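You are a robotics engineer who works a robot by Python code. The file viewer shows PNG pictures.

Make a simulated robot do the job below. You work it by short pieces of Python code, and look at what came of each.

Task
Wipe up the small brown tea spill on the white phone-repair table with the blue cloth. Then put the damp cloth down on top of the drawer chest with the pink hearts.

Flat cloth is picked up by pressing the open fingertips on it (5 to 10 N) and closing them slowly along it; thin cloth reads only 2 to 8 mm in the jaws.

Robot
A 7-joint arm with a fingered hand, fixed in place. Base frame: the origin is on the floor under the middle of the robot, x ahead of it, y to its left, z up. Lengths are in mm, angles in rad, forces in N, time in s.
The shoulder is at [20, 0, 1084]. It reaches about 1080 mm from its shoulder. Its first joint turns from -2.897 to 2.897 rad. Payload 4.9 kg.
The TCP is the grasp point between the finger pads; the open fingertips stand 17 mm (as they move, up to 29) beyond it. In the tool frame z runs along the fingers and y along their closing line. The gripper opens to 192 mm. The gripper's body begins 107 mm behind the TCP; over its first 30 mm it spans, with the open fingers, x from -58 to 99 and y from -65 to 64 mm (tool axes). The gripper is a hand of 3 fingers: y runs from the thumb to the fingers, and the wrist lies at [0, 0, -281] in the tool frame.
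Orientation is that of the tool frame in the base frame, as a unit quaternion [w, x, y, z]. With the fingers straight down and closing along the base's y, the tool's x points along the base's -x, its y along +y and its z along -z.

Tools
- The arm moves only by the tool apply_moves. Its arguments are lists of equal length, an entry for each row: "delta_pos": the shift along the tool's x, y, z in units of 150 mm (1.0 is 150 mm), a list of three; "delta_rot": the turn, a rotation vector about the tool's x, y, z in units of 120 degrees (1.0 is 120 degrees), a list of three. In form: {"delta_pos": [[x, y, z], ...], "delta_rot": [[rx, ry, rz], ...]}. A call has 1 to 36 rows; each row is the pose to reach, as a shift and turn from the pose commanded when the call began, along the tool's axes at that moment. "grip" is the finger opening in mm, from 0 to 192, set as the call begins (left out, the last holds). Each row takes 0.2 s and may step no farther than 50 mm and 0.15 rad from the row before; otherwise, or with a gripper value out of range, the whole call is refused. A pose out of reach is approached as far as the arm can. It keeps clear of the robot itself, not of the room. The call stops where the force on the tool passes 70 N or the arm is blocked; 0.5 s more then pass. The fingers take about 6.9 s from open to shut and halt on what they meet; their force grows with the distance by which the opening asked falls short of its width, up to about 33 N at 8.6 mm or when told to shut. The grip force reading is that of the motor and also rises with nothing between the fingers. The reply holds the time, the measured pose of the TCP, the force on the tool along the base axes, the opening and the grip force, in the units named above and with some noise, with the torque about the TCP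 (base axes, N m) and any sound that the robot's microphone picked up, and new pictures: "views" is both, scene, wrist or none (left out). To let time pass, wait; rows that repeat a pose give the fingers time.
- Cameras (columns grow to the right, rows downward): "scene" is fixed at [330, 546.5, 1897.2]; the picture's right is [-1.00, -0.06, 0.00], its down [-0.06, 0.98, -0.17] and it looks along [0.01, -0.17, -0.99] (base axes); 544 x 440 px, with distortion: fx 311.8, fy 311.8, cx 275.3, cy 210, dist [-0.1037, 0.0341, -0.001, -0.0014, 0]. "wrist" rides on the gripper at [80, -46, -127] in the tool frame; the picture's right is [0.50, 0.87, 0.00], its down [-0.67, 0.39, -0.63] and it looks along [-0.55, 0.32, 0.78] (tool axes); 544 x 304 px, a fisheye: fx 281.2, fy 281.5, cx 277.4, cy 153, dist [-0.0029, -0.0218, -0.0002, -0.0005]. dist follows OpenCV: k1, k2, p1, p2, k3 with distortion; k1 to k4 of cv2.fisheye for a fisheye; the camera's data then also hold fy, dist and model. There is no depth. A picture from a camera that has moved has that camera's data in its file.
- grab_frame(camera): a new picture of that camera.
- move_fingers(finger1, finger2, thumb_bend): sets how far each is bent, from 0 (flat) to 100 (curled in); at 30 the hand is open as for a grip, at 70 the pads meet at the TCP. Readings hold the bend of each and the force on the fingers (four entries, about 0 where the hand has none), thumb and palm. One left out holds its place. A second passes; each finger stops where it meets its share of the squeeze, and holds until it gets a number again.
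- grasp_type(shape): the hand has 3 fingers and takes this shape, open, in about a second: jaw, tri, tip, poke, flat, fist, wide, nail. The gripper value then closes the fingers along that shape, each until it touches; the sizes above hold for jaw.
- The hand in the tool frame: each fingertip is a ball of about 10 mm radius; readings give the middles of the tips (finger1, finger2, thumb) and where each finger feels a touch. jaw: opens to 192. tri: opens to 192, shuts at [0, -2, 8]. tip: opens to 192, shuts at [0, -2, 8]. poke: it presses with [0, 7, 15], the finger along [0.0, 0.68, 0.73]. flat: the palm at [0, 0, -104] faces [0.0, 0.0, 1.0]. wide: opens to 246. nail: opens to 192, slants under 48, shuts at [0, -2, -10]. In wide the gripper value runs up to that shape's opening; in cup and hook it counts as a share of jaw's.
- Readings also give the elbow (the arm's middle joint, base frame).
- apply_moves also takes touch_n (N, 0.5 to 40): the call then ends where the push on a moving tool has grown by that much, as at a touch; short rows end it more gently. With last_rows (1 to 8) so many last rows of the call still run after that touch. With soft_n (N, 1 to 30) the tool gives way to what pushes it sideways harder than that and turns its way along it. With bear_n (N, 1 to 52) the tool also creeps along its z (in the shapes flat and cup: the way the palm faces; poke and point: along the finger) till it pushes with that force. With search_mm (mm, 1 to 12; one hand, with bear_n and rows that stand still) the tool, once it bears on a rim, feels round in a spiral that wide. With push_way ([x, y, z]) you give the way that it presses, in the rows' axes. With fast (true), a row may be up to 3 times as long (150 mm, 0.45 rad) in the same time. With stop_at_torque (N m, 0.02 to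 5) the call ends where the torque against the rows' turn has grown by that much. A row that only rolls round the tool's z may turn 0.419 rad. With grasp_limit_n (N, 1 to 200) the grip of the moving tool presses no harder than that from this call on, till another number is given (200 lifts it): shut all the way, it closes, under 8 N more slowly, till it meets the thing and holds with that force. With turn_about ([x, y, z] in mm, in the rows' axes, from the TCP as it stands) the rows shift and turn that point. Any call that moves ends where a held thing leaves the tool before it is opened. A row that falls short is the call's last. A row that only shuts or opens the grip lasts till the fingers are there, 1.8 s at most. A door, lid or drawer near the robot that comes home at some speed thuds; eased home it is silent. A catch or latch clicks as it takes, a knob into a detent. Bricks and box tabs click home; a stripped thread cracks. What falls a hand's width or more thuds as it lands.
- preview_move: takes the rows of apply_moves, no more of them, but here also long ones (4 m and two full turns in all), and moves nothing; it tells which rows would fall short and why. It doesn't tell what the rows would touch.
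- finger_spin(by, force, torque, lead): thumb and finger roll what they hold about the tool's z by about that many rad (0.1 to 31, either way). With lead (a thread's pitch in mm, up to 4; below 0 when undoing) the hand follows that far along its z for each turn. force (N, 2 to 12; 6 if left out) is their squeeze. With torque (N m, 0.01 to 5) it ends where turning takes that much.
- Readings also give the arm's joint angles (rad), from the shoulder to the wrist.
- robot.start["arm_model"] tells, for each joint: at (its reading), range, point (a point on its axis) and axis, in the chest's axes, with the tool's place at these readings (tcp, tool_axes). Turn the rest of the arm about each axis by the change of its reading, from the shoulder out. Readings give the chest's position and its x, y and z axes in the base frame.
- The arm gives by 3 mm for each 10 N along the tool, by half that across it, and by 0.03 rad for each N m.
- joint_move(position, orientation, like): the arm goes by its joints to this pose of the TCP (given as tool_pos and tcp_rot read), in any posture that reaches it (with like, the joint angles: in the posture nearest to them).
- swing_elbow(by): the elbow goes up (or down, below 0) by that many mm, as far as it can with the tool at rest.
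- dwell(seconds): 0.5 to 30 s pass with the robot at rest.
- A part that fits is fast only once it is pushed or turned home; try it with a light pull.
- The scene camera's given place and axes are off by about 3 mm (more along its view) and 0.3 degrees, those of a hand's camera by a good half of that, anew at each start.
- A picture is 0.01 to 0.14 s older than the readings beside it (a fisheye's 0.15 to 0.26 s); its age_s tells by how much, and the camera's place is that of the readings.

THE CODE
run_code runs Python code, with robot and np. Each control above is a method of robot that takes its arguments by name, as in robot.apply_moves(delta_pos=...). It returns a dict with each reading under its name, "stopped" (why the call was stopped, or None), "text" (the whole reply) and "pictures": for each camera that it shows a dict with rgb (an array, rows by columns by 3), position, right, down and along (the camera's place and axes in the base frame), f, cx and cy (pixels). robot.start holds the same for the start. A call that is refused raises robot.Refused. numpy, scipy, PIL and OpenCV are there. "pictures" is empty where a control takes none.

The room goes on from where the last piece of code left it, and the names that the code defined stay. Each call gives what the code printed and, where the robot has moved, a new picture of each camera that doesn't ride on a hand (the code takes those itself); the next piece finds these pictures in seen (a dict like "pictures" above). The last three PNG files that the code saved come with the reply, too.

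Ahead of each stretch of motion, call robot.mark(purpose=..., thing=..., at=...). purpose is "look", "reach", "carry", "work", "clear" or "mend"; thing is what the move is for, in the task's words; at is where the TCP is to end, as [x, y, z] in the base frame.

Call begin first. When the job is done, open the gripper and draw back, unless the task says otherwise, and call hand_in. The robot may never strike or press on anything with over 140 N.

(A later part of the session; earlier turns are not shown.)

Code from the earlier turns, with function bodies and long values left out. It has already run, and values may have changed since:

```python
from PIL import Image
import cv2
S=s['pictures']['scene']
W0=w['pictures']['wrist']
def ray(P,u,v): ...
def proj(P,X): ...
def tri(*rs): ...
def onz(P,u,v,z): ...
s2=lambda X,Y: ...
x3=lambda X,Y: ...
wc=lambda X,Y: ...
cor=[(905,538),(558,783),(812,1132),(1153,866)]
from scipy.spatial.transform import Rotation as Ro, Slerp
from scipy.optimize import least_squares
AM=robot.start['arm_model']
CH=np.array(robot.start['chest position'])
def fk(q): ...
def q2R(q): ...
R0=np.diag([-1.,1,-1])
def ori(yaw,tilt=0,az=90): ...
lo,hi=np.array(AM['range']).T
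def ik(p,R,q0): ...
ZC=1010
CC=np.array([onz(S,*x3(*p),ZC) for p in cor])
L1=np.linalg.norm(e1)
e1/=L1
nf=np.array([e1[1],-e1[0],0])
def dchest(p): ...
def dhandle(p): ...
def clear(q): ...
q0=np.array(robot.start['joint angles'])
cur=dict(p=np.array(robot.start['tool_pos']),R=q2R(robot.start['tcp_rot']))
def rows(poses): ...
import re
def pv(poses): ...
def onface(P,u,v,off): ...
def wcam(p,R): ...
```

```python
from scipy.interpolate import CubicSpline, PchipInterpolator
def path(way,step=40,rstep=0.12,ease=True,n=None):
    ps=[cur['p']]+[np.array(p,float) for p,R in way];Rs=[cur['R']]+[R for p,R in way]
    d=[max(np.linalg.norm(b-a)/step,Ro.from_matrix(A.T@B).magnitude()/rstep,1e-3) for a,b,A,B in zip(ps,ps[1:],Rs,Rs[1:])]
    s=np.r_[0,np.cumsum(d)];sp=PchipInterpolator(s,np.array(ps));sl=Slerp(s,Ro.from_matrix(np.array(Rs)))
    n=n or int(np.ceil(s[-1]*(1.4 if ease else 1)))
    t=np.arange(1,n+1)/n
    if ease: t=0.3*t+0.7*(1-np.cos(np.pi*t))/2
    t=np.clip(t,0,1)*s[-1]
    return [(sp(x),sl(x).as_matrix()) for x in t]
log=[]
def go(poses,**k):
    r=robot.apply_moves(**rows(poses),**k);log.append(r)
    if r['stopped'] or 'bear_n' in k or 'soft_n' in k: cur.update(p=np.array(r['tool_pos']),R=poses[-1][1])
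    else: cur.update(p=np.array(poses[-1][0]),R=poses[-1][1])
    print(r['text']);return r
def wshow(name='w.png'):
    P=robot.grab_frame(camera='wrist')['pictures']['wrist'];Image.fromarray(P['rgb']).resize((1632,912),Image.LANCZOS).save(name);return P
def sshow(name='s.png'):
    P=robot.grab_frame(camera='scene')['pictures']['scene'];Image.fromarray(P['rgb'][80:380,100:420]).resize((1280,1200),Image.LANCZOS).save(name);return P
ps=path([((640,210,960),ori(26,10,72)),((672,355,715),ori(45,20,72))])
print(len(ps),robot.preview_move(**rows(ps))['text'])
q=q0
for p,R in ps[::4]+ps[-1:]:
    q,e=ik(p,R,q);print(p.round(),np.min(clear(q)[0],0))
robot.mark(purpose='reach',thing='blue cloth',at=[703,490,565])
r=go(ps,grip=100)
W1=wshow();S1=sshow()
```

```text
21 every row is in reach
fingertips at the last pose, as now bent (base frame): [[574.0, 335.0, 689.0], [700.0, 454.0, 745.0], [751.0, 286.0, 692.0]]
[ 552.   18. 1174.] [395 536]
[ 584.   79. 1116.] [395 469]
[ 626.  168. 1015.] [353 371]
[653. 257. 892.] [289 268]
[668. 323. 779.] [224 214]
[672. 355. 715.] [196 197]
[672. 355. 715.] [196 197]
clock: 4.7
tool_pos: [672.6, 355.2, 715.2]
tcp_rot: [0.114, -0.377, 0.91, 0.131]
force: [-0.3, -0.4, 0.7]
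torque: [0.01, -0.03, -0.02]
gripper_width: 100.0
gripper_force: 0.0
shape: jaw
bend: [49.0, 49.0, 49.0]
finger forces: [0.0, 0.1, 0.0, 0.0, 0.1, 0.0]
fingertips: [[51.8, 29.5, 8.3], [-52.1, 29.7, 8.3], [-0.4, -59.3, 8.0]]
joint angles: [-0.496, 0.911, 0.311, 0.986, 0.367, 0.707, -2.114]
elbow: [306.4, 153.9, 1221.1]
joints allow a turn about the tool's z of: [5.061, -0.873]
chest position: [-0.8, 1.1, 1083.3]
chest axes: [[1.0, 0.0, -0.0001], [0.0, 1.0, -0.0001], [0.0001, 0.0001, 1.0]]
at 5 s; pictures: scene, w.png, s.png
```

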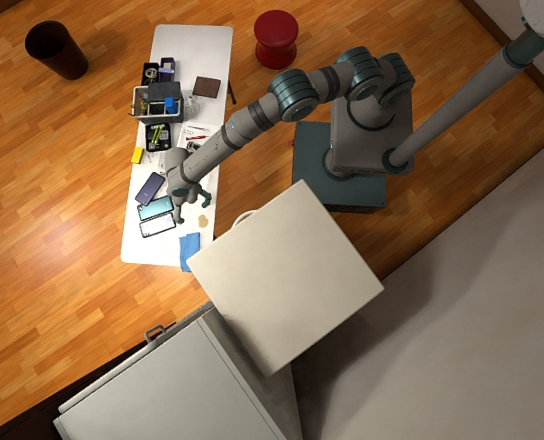

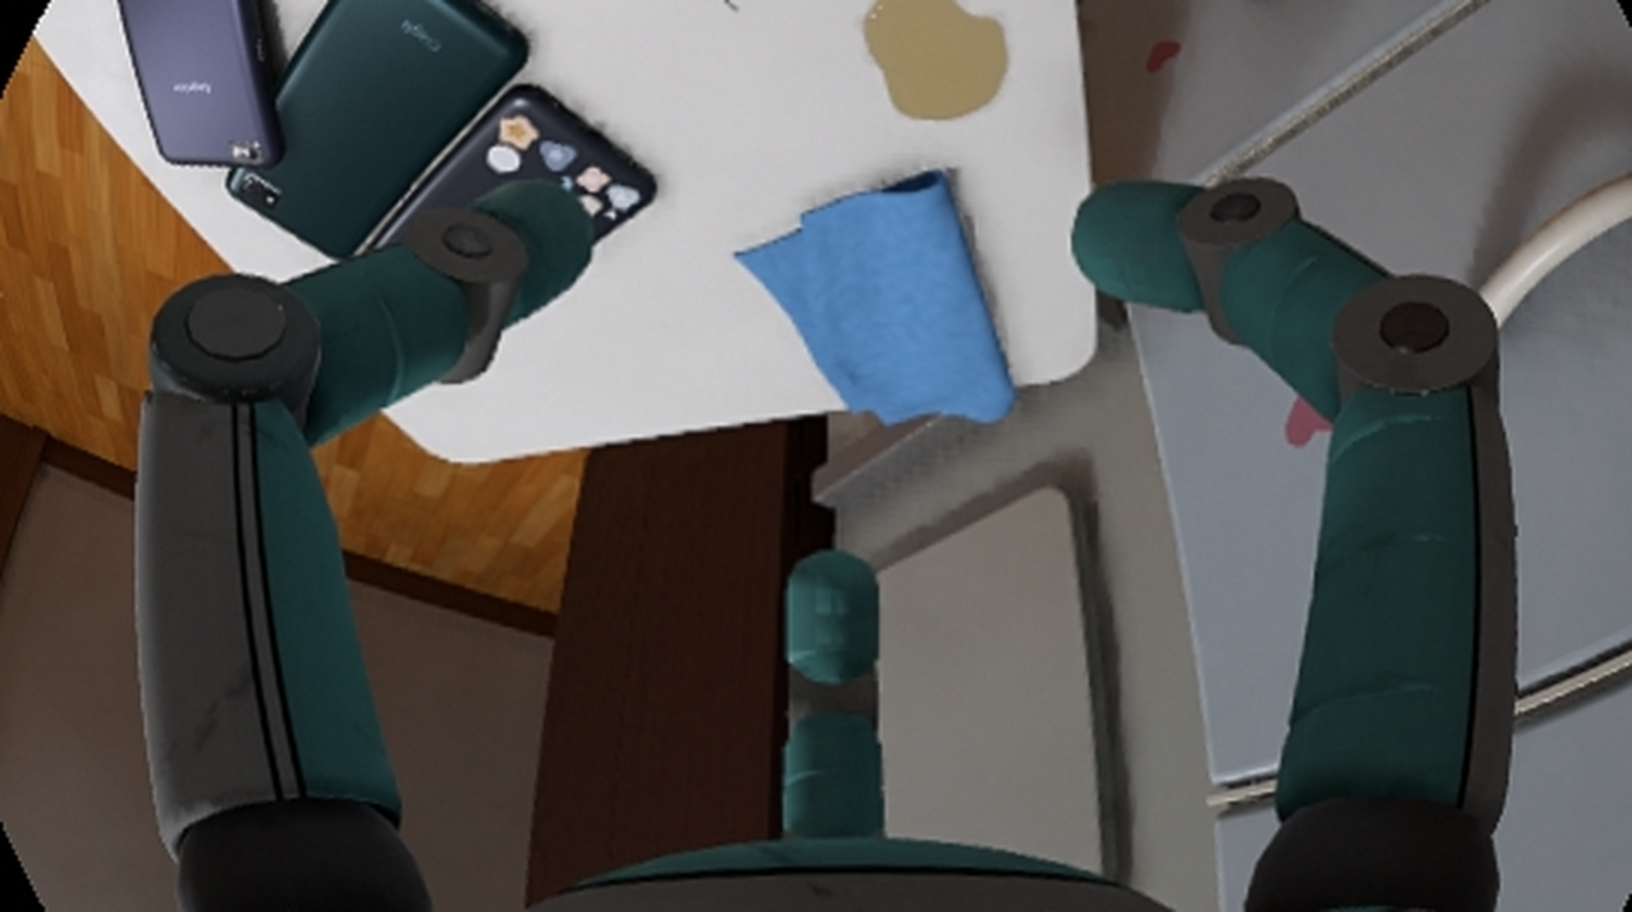

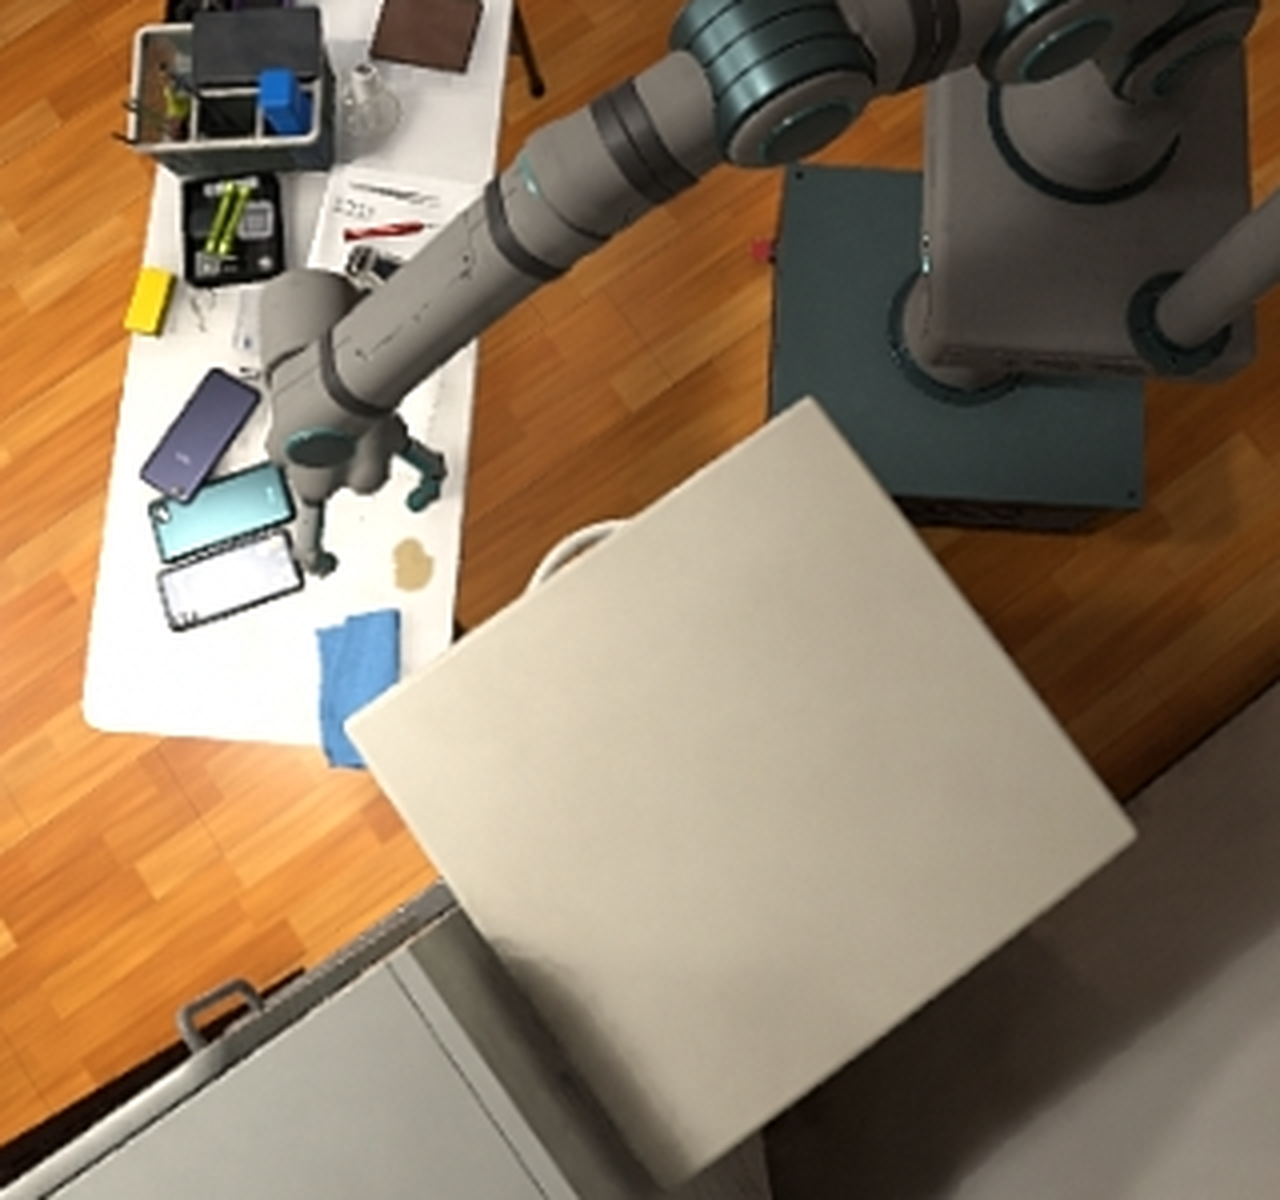

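```python
for n,a,b,c in [('cl1',(697,577),(288,601),(943,171)),('cl2',(555,612),(220,742),(735,254)),('cl3',(607,590),(237,685),(802,214)),('tc',(155,780),(95,1092),(455,461)),('logo',(320,315),None,(192,88)),('ph',(532,537),(138,727),(657,188))]:
    rb=ray(W0,*wc(*b)) if b else ray(W0,*x3(882,416))
    print(n,tri(ray(S,*s2(*a)),rb,ray(W1,*x3(*c))),tri(rb,ray(W1,*x3(*c))),tri(ray(S,*s2(*a)),ray(W1,*x3(*c))))
def top(P,z,name,x=(560,860),y=(260,640),k=3):
    xs=np.arange(x[1],x[0],-1/k);ys=np.arange(y[0],y[1],1/k);X,Y=np.meshgrid(xs,ys)
    uv=proj(P,np.stack([X.ravel(),Y.ravel(),np.full(X.size,z)],1)).astype(np.float32)
    im=cv2.remap(P['rgb'],uv[:,0].reshape(X.shape),uv[:,1].reshape(X.shape),cv2.INTER_CUBIC)
    for gx in range(x[0],x[1]+1,20):
        c=int((x[1]-gx)*k);im[::4,min(c,im.shape[1]-1)]=(255,0,0);cv2.putText(im,str(gx),(c-15,12),0,.4,(255,0,0))
    for gy in range(y[0],y[1],20):
        c=int((gy-y[0])*k);im[c,::4]=(255,0,0);cv2.putText(im,str(gy),(0,c+4),0,.4,(255,0,0))
    Image.fromarray(im).save(name)
top(W1,546,'t1.png');top(S1,546,'t2.png')
```

```text
cl1 (array([658.9, 434.8, 557.8]), [8.0, 4.6, 3.9]) (array([653.7, 428.4, 565. ]), [1.1, 1.1]) (array([660.4, 435.1, 560.8]), [5.8, 5.8])
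cl2 (array([749.8, 463.1, 551.8]), [5.6, 4.5, 1.6]) (array([741.5, 452.3, 564.9]), [1.3, 1.3]) (array([751.7, 463.4, 553.3]), [3.4, 3.4])
cl3 (array([716.4, 447.1, 553.1]), [7.3, 5.2, 2.7]) (array([708.3, 436.1, 566.7]), [1.5, 1.5]) (array([718.3, 447.5, 555.5]), [4.8, 4.8])
tc (array([999.9, 584.4, 544.6]), [2.5, 6.9, 6.8]) (array([988.2, 572.9, 554.9]), [6.1, 6.1]) (array([997.1, 586.2, 549.7]), [3.2, 3.2])
logo (array([923.4, 285.3, 557.3]), [3.9, 5.4, 1.8]) (array([913.5, 282.3, 566. ]), [2.5, 2.5]) (array([927. , 285.7, 557.2]), [1.2, 1.2])
ph (array([767.8, 417.8, 551.7]), [7.2, 5.4, 3.2]) (array([749.3, 395.5, 584.2]), [0.5, 0.5]) (array([769.5, 418.4, 554.3]), [4.8, 4.8])
at 5 s; pictures: t1.png, t2.png
```

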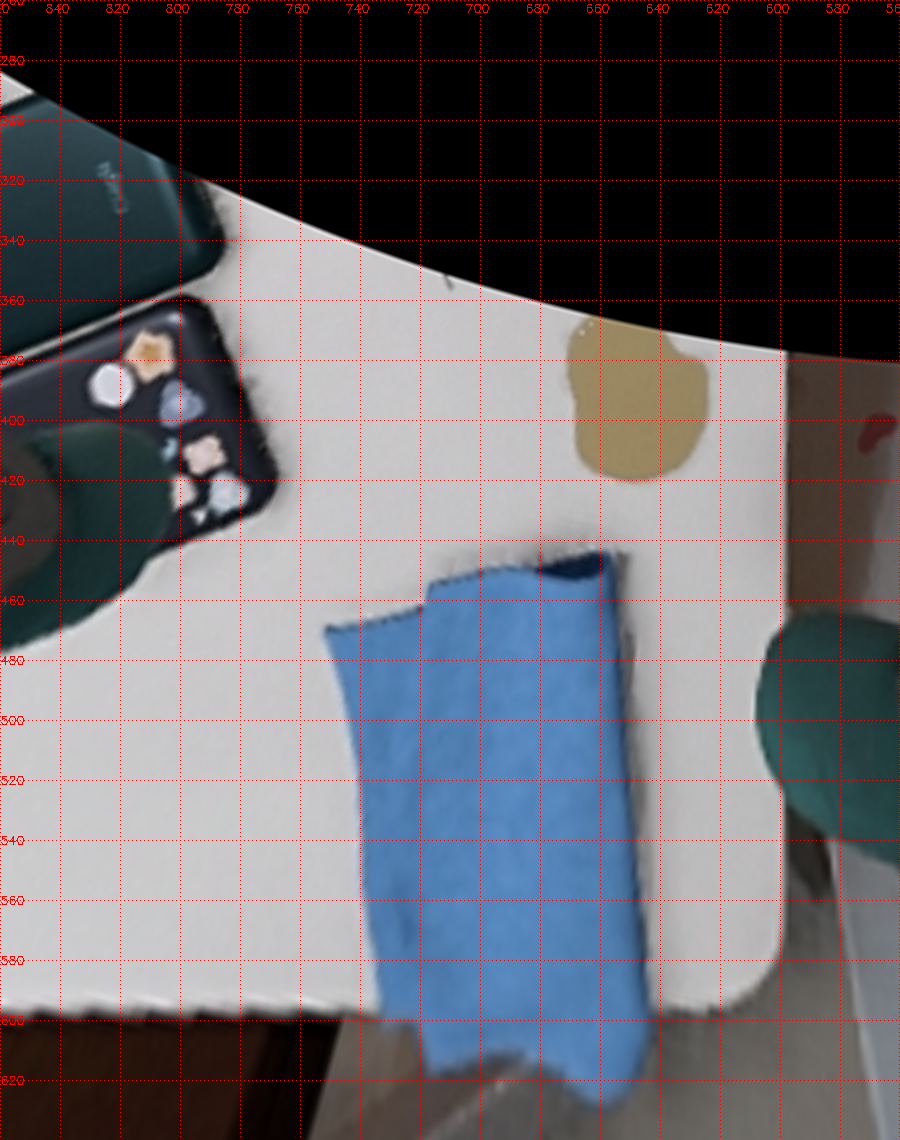

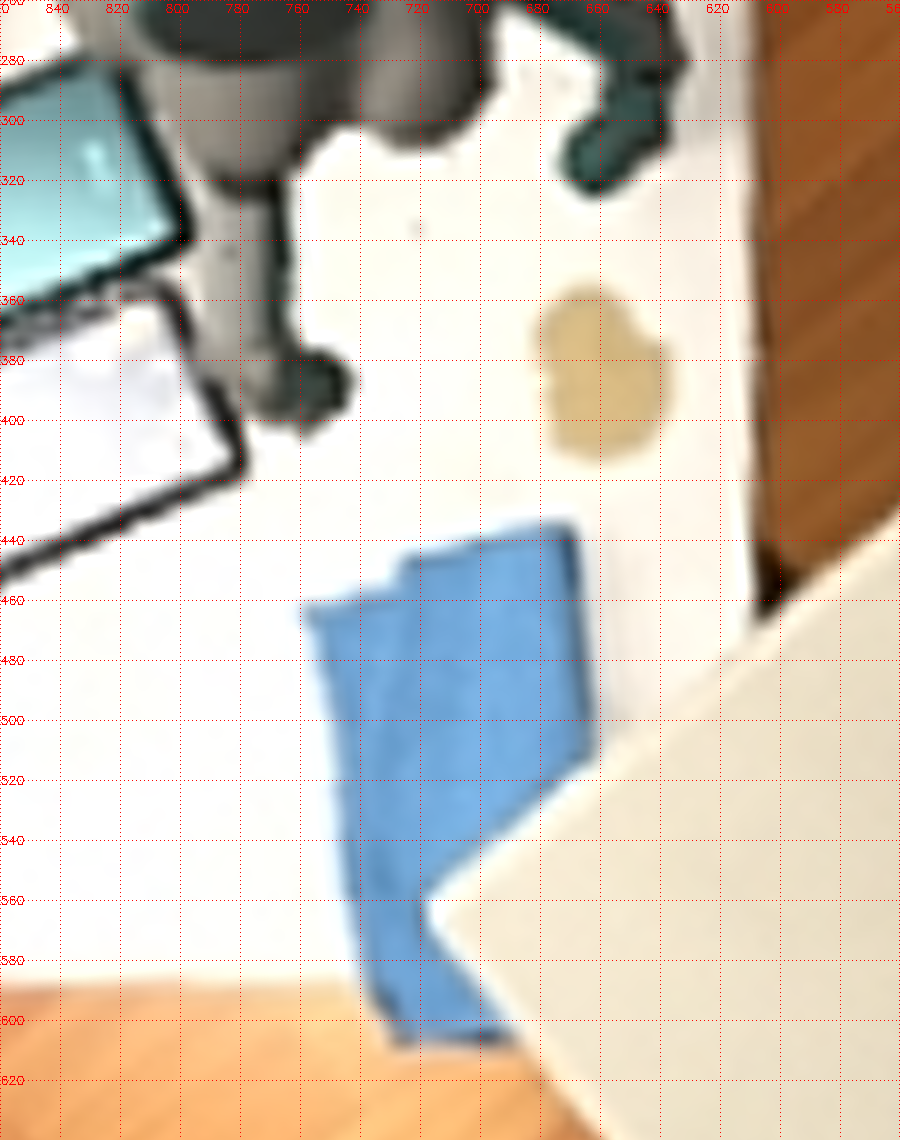

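```python
Rg=ori(40,28,70)
def tips(g):
    r=g/2+10;return np.array([[.866*r,.5*r,8.2],[-.866*r,.5*r,8.2],[0,-r,8.2]])
def tcp_for(M,R,g):
    t=tips(g);return np.array(M,float)-R@((t[0]+t[2])/2)
M=np.array([697.5,492,566.])
pg=tcp_for(M,Rg,61);print(pg,(pg+tips(61)@Rg.T).round(1))
pe=tcp_for(M-[0,0,8],Rg,4)
print(pv([(pg+[0,0,30],Rg),(pg-[0,0,8],Rg),(pe,Rg)]))
q,e=ik(pg,Rg,np.array(r['joint angles']));print(q.round(2),e,clear(q))
ps=path([((692,465,668),ori(41,26,70)),(pg+[0,0,28],Rg)],step=28)
t=robot.preview_move(**rows(ps))['text'];print(len(ps),t)
if t.startswith('every') and np.min(clear(q)[0])>65:
    r=go(ps,grip=61);W2=wshow();S2=sshow()
```

```text
[702.29817388 505.18362642 582.74676026] [[664.5 504.  566. ]
 [715.8 542.4 594.5]
 [730.5 480.  566. ]]
every row is in reach
[-0.62  1.7  -0.04  0.36  0.4   0.74 -1.89] 0.0030113522615454447 ([(225, 386), (99, 210), (97, 112), (104, 75), (120, 133), (166, 171), (141, 197)], array([630., 439., 855.]))
10 every row is in reach
fingertips at the last pose, as now bent (base frame): [[649.0, 502.0, 591.0], [725.0, 559.0, 633.0], [746.0, 466.0, 591.0]]
clock: 7.2
tool_pos: [704.8, 504.2, 611.3]
tcp_rot: [0.157, -0.333, 0.911, 0.184]
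force: [-0.8, 0.5, -0.3]
torque: [0.02, 0.03, -0.03]
gripper_width: 62.0
gripper_force: 0.1
shape: jaw
bend: [58.0, 57.0, 57.0]
finger forces: [0.0, 0.1, 0.1, 0.0, 0.0, 0.0]
fingertips: [[34.9, 19.5, 7.3], [-34.6, 19.5, 7.4], [0.2, -40.4, 8.2]]
joint angles: [-0.621, 1.55, 0.08, 0.403, 0.405, 0.735, -1.902]
elbow: [311.7, 208.5, 1037.2]
joints allow a turn about the tool's z of: [4.887, -1.047]
chest position: [-0.8, 1.1, 1083.3]
chest axes: [[1.0, 0.0, -0.0001], [0.0, 1.0, -0.0001], [0.0001, 0.0001, 1.0]]
at 7 s; pictures: scene, w.png, s.png
```

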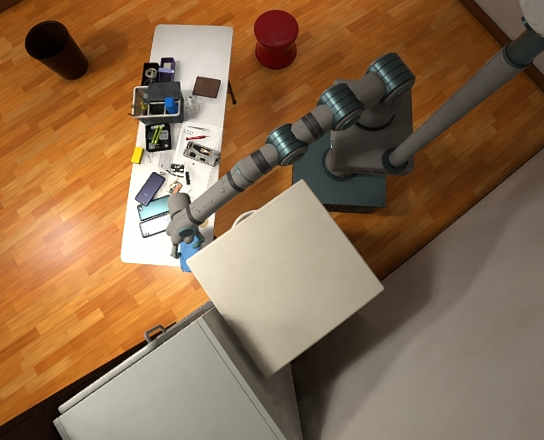

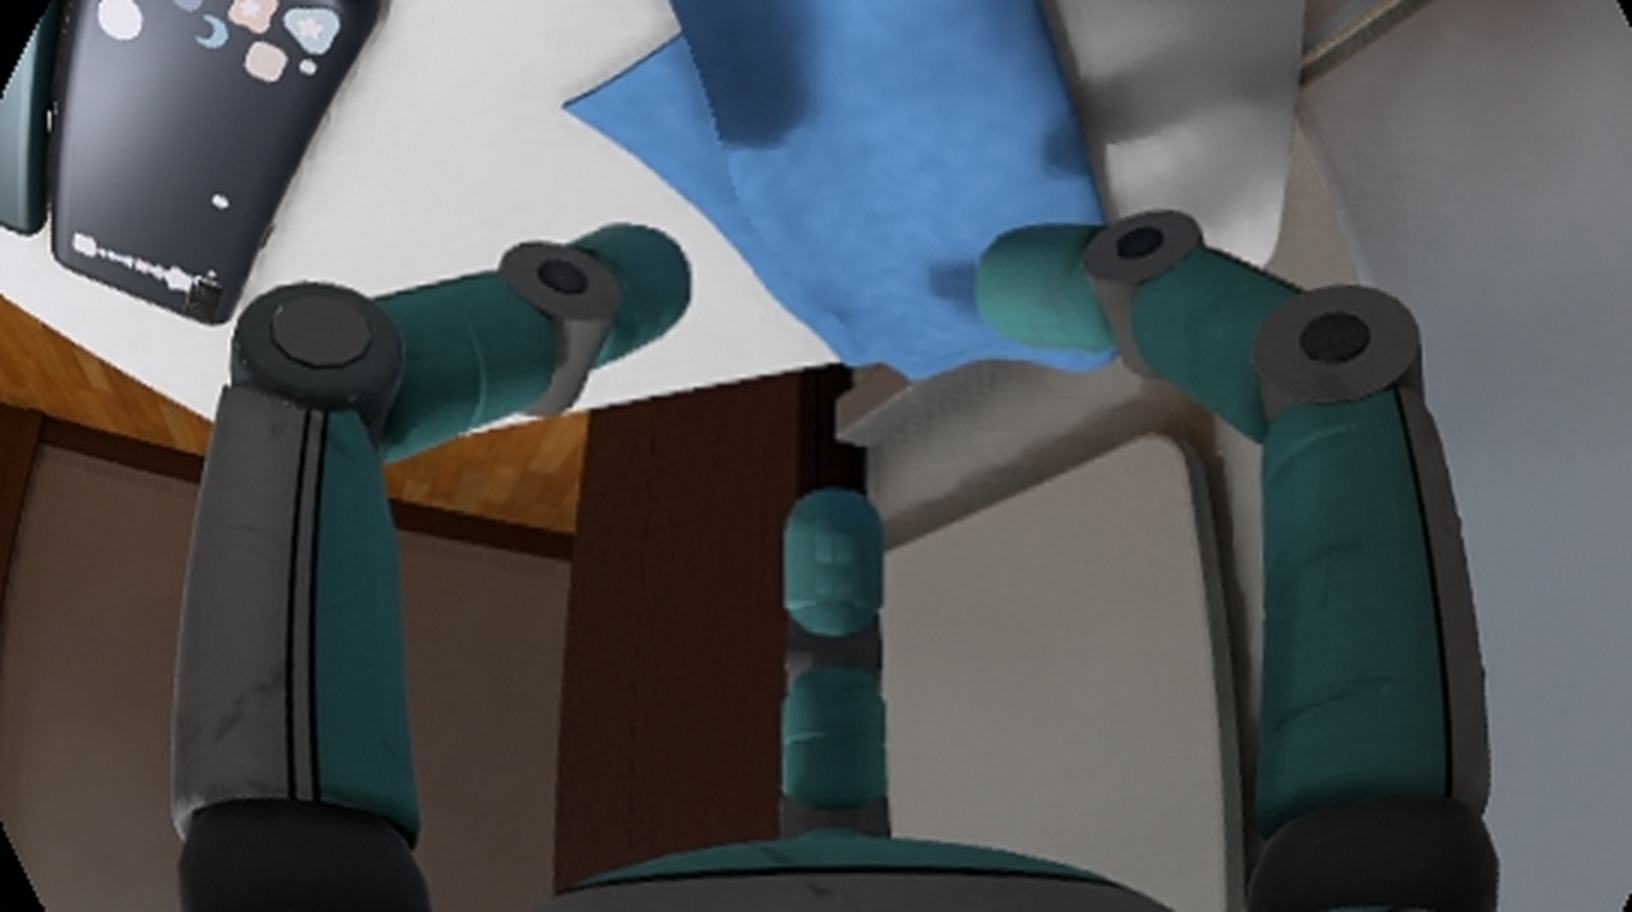

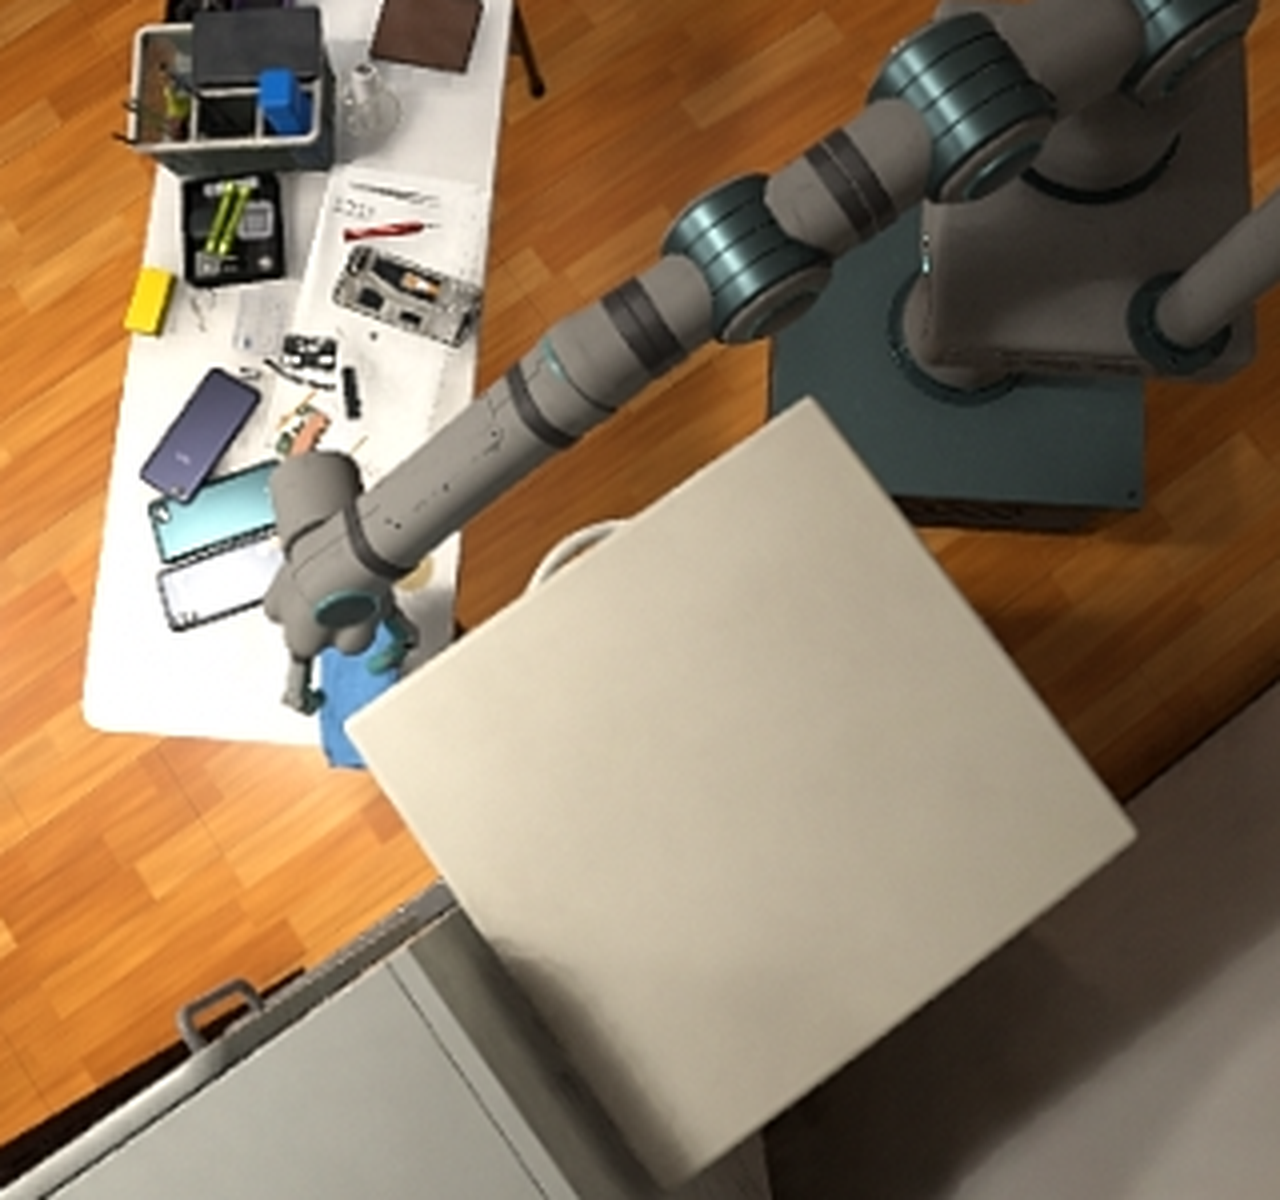

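```python
print(tri(ray(W1,*x3(735,254)),ray(W2,*x3(563,105))))
print(tri(ray(W1,*x3(801,229)),ray(W2,*x3(683,35))))
print(tri(ray(W1,*x3(625,195)),ray(W2,*x3(311,30))))
def tipsb(r): return (np.array(r['tool_pos'])+np.array(r['fingertips'])@q2R(r['tcp_rot']).T).round(1)
print(tipsb(r))
top(W2,555,'t1.png',x=(580,820),y=(400,640),k=4)
```

```text
(array([747.2, 461.2, 555.3]), [0.2, 0.2])
(array([717.3, 457.1, 552.6]), [0.3, 0.3])
(array([775. , 413.3, 561.1]), [0.8, 0.8])
[[667.6 502.1 595.1]
 [718.3 540.3 623.4]
 [732.9 479.  594.7]]
at 7 s; pictures: t1.png
```

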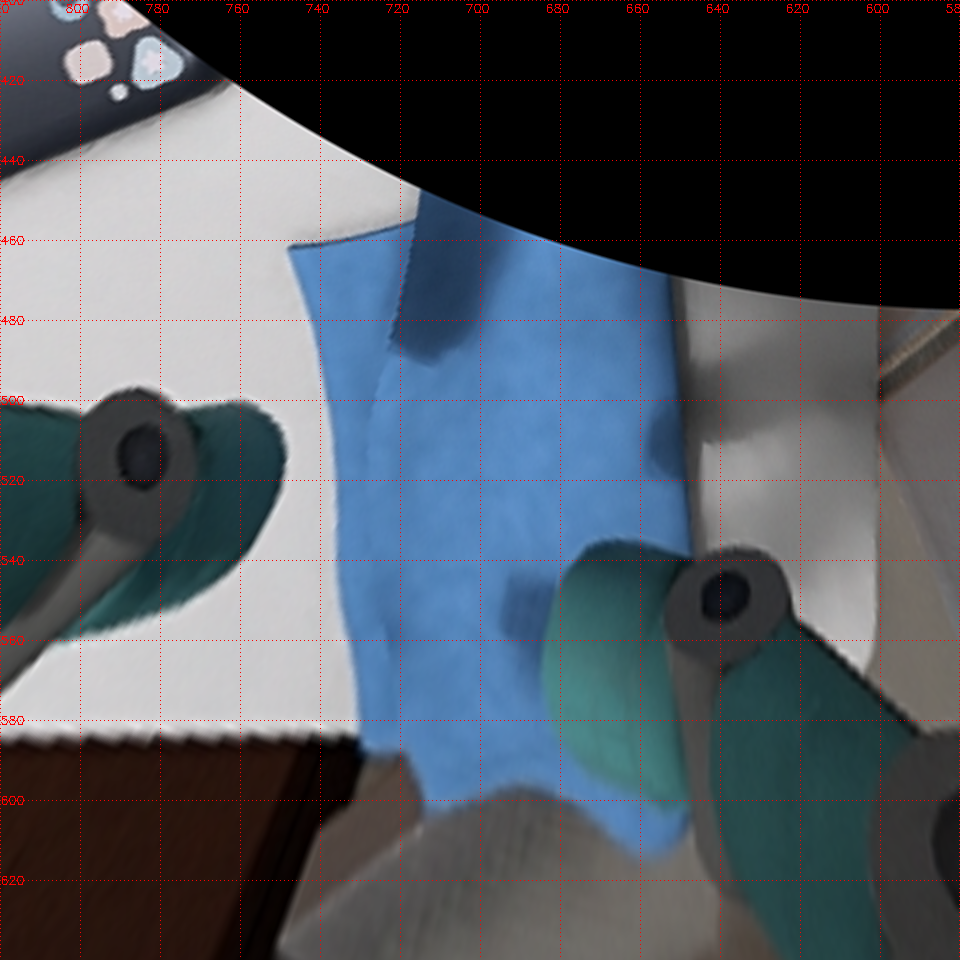

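```python
p0=cur['p'].copy()
ps=[(p0+np.array([-min(3,d/5),0,-d]),Rg) for d in [5,10,15,20,24,27,29,31,33,35,37,39,41,43]]
r=go(ps,touch_n=3);print(tipsb(r));W3=wshow()
```

```text
clock: 10.0
tool_pos: [702.2, 504.9, 580.4]
tcp_rot: [0.156, -0.333, 0.911, 0.184]
force: [0.0, 0.6, 0.3]
torque: [-0.01, 0.03, -0.03]
gripper_width: 61.4
gripper_force: 0.0
shape: jaw
bend: [58.0, 57.0, 57.0]
finger forces: [0.0, 0.0, 0.1, 0.0, 0.1, 0.1]
fingertips: [[34.1, 20.2, 7.8], [-34.6, 19.5, 7.4], [0.2, -40.4, 8.2]]
joint angles: [-0.625, 1.709, 0.003, 0.297, 0.393, 0.756, -1.885]
elbow: [307.5, 205.4, 993.2]
joints allow a turn about the tool's z of: [4.887, -1.047]
chest position: [-0.8, 1.1, 1083.3]
chest axes: [[1.0, 0.0, -0.0001], [0.0, 1.0, -0.0001], [0.0001, 0.0001, 1.0]]
stopped in row 11: the force on the tool changed by as much as was asked; the commanded pose now lies on the row's line, as far along as the tool got
[[665.2 503.9 564.3]
 [715.7 541.  592.5]
 [730.2 479.7 563.7]]
at 10 s; pictures: scene, w.png
```

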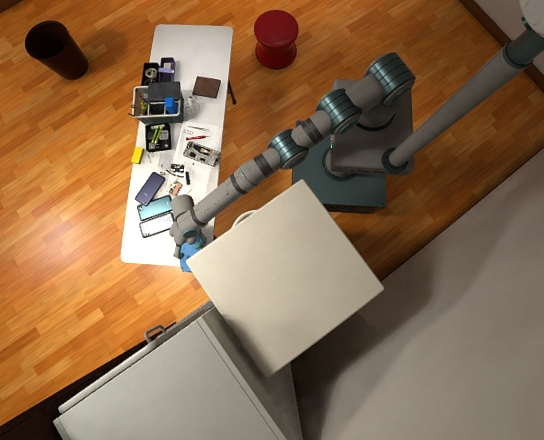

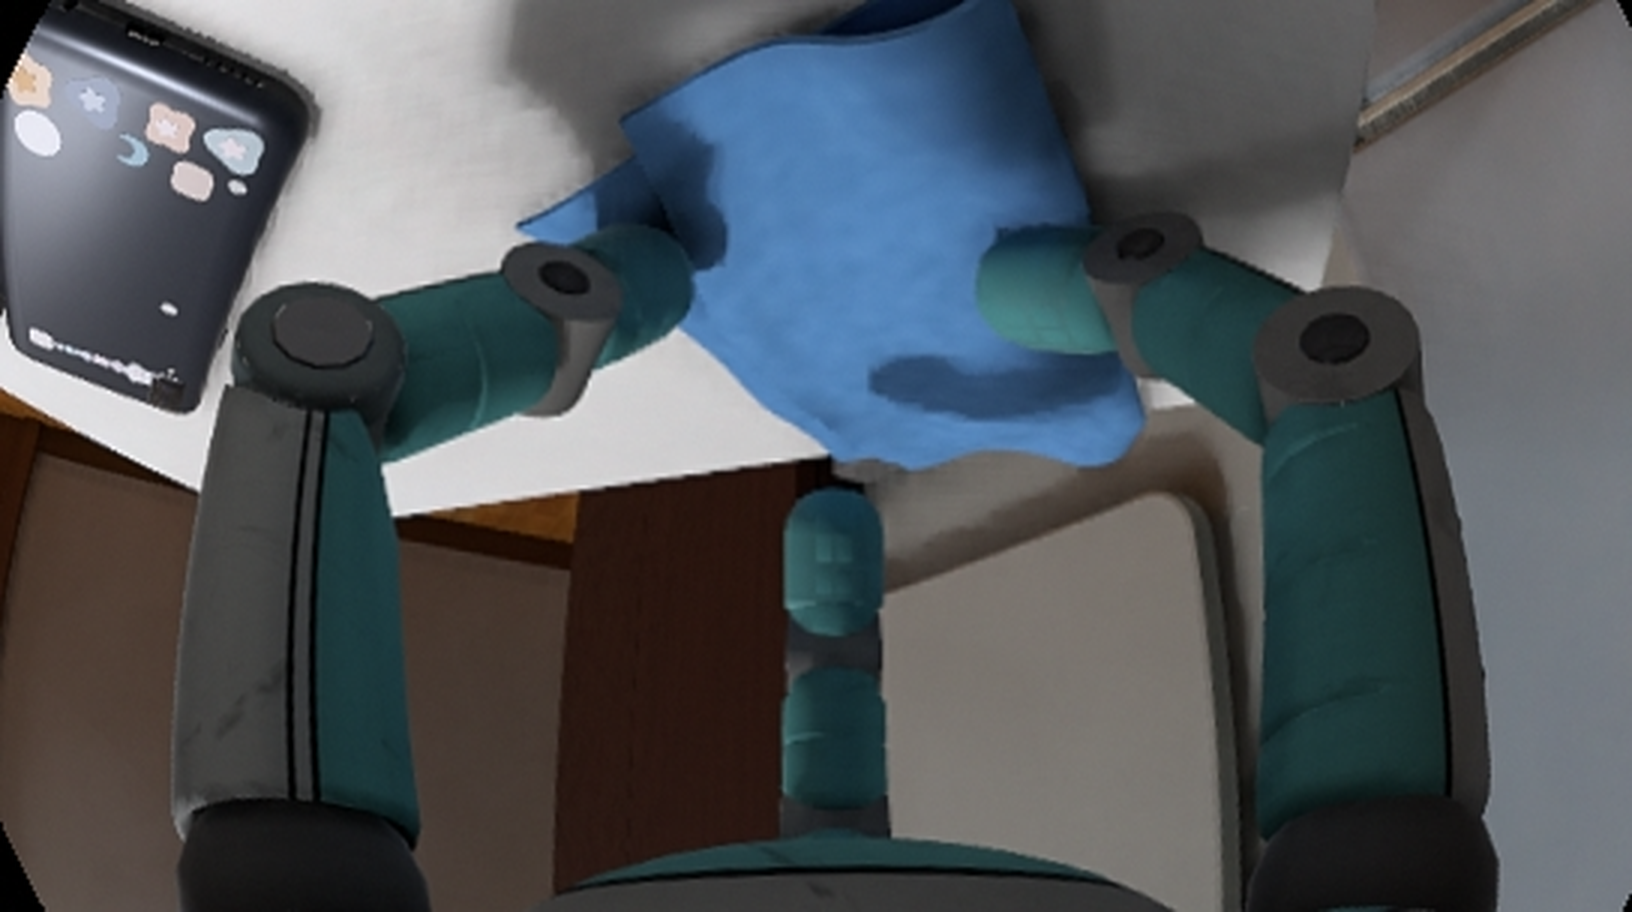

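```python
down=lambda:(cur['R'].T@np.array([0,0,-1.])).tolist()
r=go([(cur['p'],Rg)]*4,bear_n=7,push_way=down());print(tipsb(r))
```

```text
clock: 11.2
tool_pos: [704.4, 505.4, 577.8]
tcp_rot: [0.157, -0.334, 0.911, 0.184]
force: [-0.8, -0.8, 6.1]
mean force: [-0.73, -0.83, 5.35]
torque: [-0.09, 0.04, -0.03]
gripper_width: 61.1
gripper_force: 0.0
shape: jaw
bend: [58.0, 57.0, 57.0]
finger forces: [0.0, 0.0, 0.1, 0.0, 3.3, 0.0]
fingertips: [[34.8, 19.8, 7.3], [-34.6, 19.5, 7.4], [0.4, -38.5, 7.3]]
touch: [-, -, [6.0, -41.9, 18.4]]
joint angles: [-0.625, 1.745, -0.024, 0.272, 0.384, 0.771, -1.873]
elbow: [305.3, 204.7, 985.3]
joints allow a turn about the tool's z of: [4.887, -1.047]
chest position: [-0.9, 1.0, 1083.3]
chest axes: [[1.0, 0.0, 0.0], [0.0, 1.0, 0.0], [0.0, 0.0, 1.0]]
[[667.1 503.5 561.7]
 [717.8 541.5 589.9]
 [731.  481.1 562.3]]
at 11 s; pictures: scene
```

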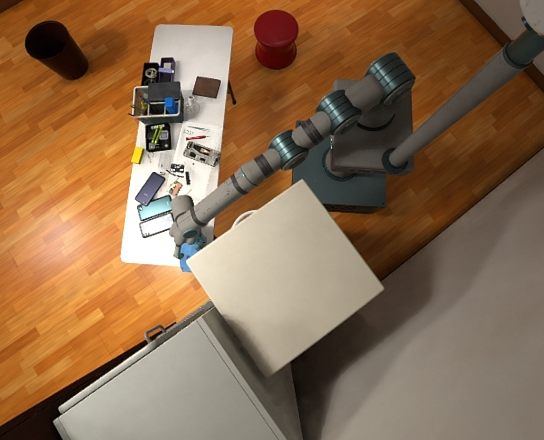

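```python
low=Rg@np.array([.866,-.5,0])
p0=cur['p'].copy()
ps=[(p0+low*(31/4)*min(1,i/5),Rg) for i in range(1,8)]
r=go(ps,grip=30,bear_n=7,push_way=down());print(tipsb(r));W3=wshow()
```

```text
clock: 13.1
tool_pos: [702.6, 499.3, 568.6]
tcp_rot: [0.159, -0.334, 0.911, 0.185]
force: [-2.0, 0.0, 9.3]
mean force: [-1.22, -1.31, 8.4]
torque: [-0.06, 0.05, -0.03]
gripper_width: 22.2
gripper_force: 1.9
shape: jaw
bend: [70.0, 68.0, 66.0]
finger forces: [0.0, 0.0, 0.0, 0.0, 4.8, 0.0]
fingertips: [[11.0, 8.2, 3.6], [-13.7, 8.1, 5.4], [0.1, -12.1, 2.3]]
touch: [-, -, [5.2, -12.1, 14.8]]
joint angles: [-0.618, 1.728, 0.007, 0.286, 0.401, 0.744, -1.901]
elbow: [307.0, 204.4, 988.4]
joints allow a turn about the tool's z of: [4.887, -1.047]
chest position: [-1.0, 1.0, 1083.3]
chest axes: [[1.0, 0.0, 0.0001], [0.0, 1.0, 0.0], [-0.0001, 0.0, 1.0]]
[[689.7 500.7 562.8]
 [708.1 515.  571.4]
 [711.  491.7 563.7]]
at 13 s; pictures: scene, w.png
```

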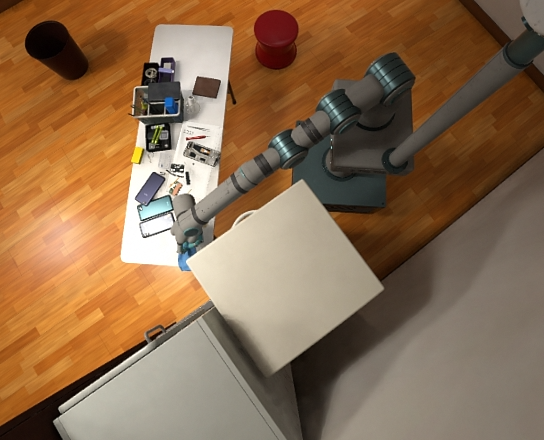

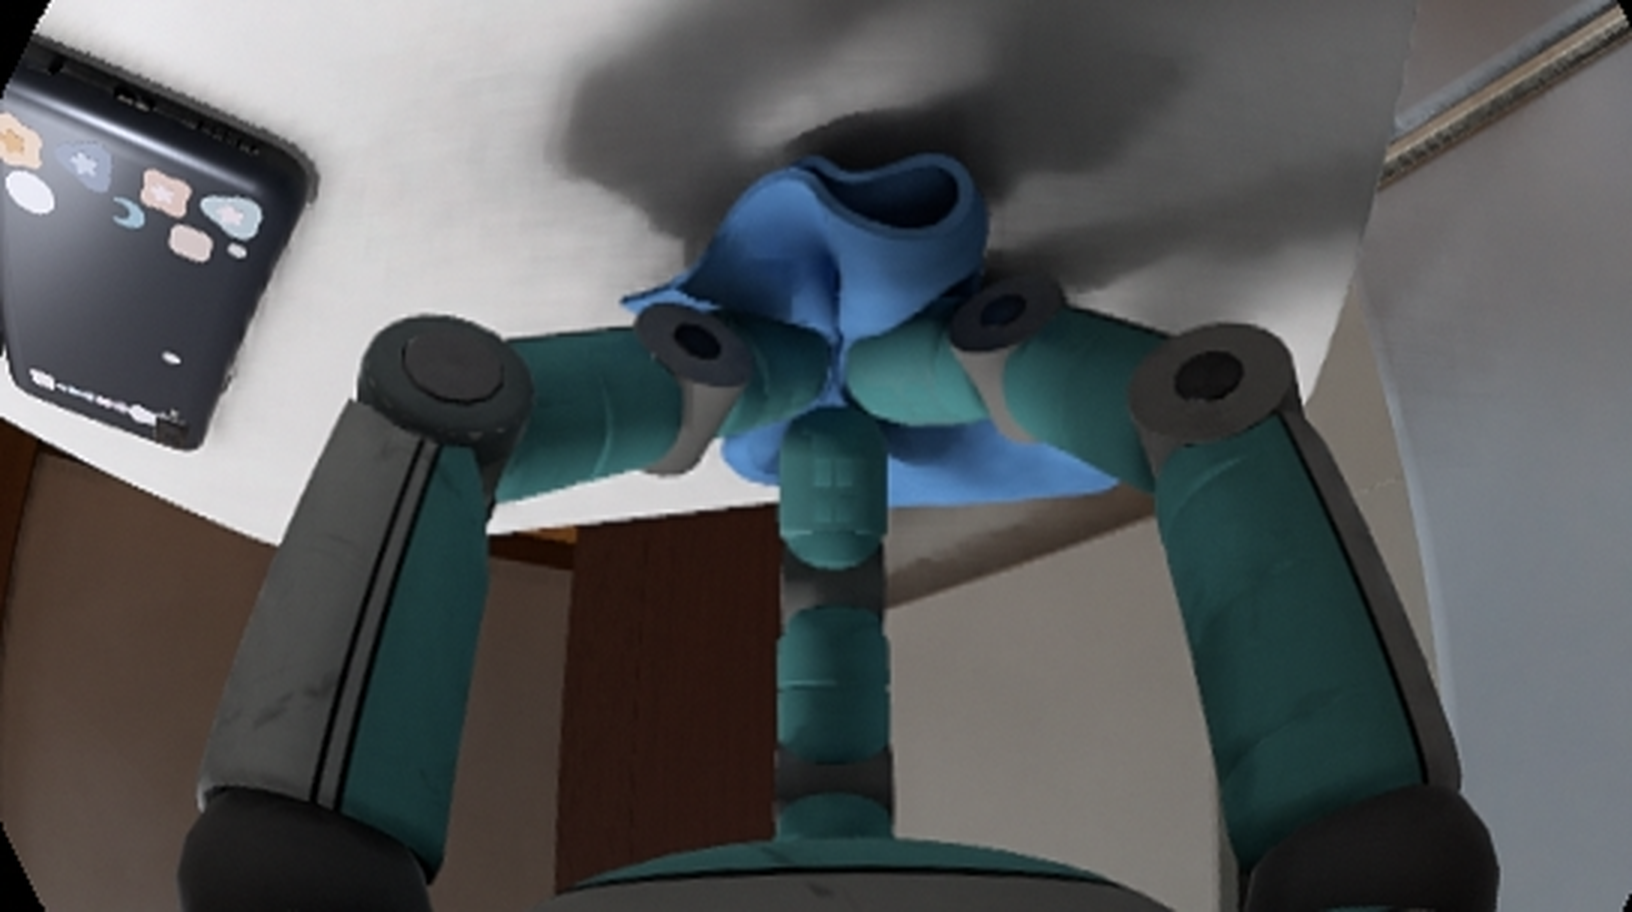

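```python
r=go([(cur['p'],Rg)]*6,grip=0,bear_n=6,push_way=down());print(tipsb(r));W3=wshow();S3=sshow()
```

```text
clock: 14.8
tool_pos: [702.8, 499.2, 567.2]
tcp_rot: [0.159, -0.334, 0.911, 0.185]
force: [-0.8, -1.5, 6.0]
mean force: [0.38, -1.01, 5.48]
torque: [-0.03, 0.01, -0.02]
gripper_width: 19.8
gripper_force: 33.2
shape: jaw
bend: [72.0, 73.0, 67.0]
finger forces: [0.0, 0.1, 0.1, 0.0, 0.0, 0.0]
fingertips: [[7.1, 6.7, 1.9], [-6.0, 2.7, 0.5], [0.7, -10.2, 3.6]]
joint angles: [-0.618, 1.728, 0.007, 0.286, 0.401, 0.742, -1.901]
elbow: [307.0, 204.4, 988.4]
joints allow a turn about the tool's z of: [4.887, -1.047]
chest position: [-0.9, 1.0, 1083.3]
chest axes: [[1.0, 0.0, 0.0], [0.0, 1.0, 0.0], [0.0, 0.0, 1.0]]
[[693.5 500.9 564.1]
 [705.4 504.6 569.9]
 [709.7 493.2 561.4]]
at 15 s; pictures: scene, w.png, s.png
```

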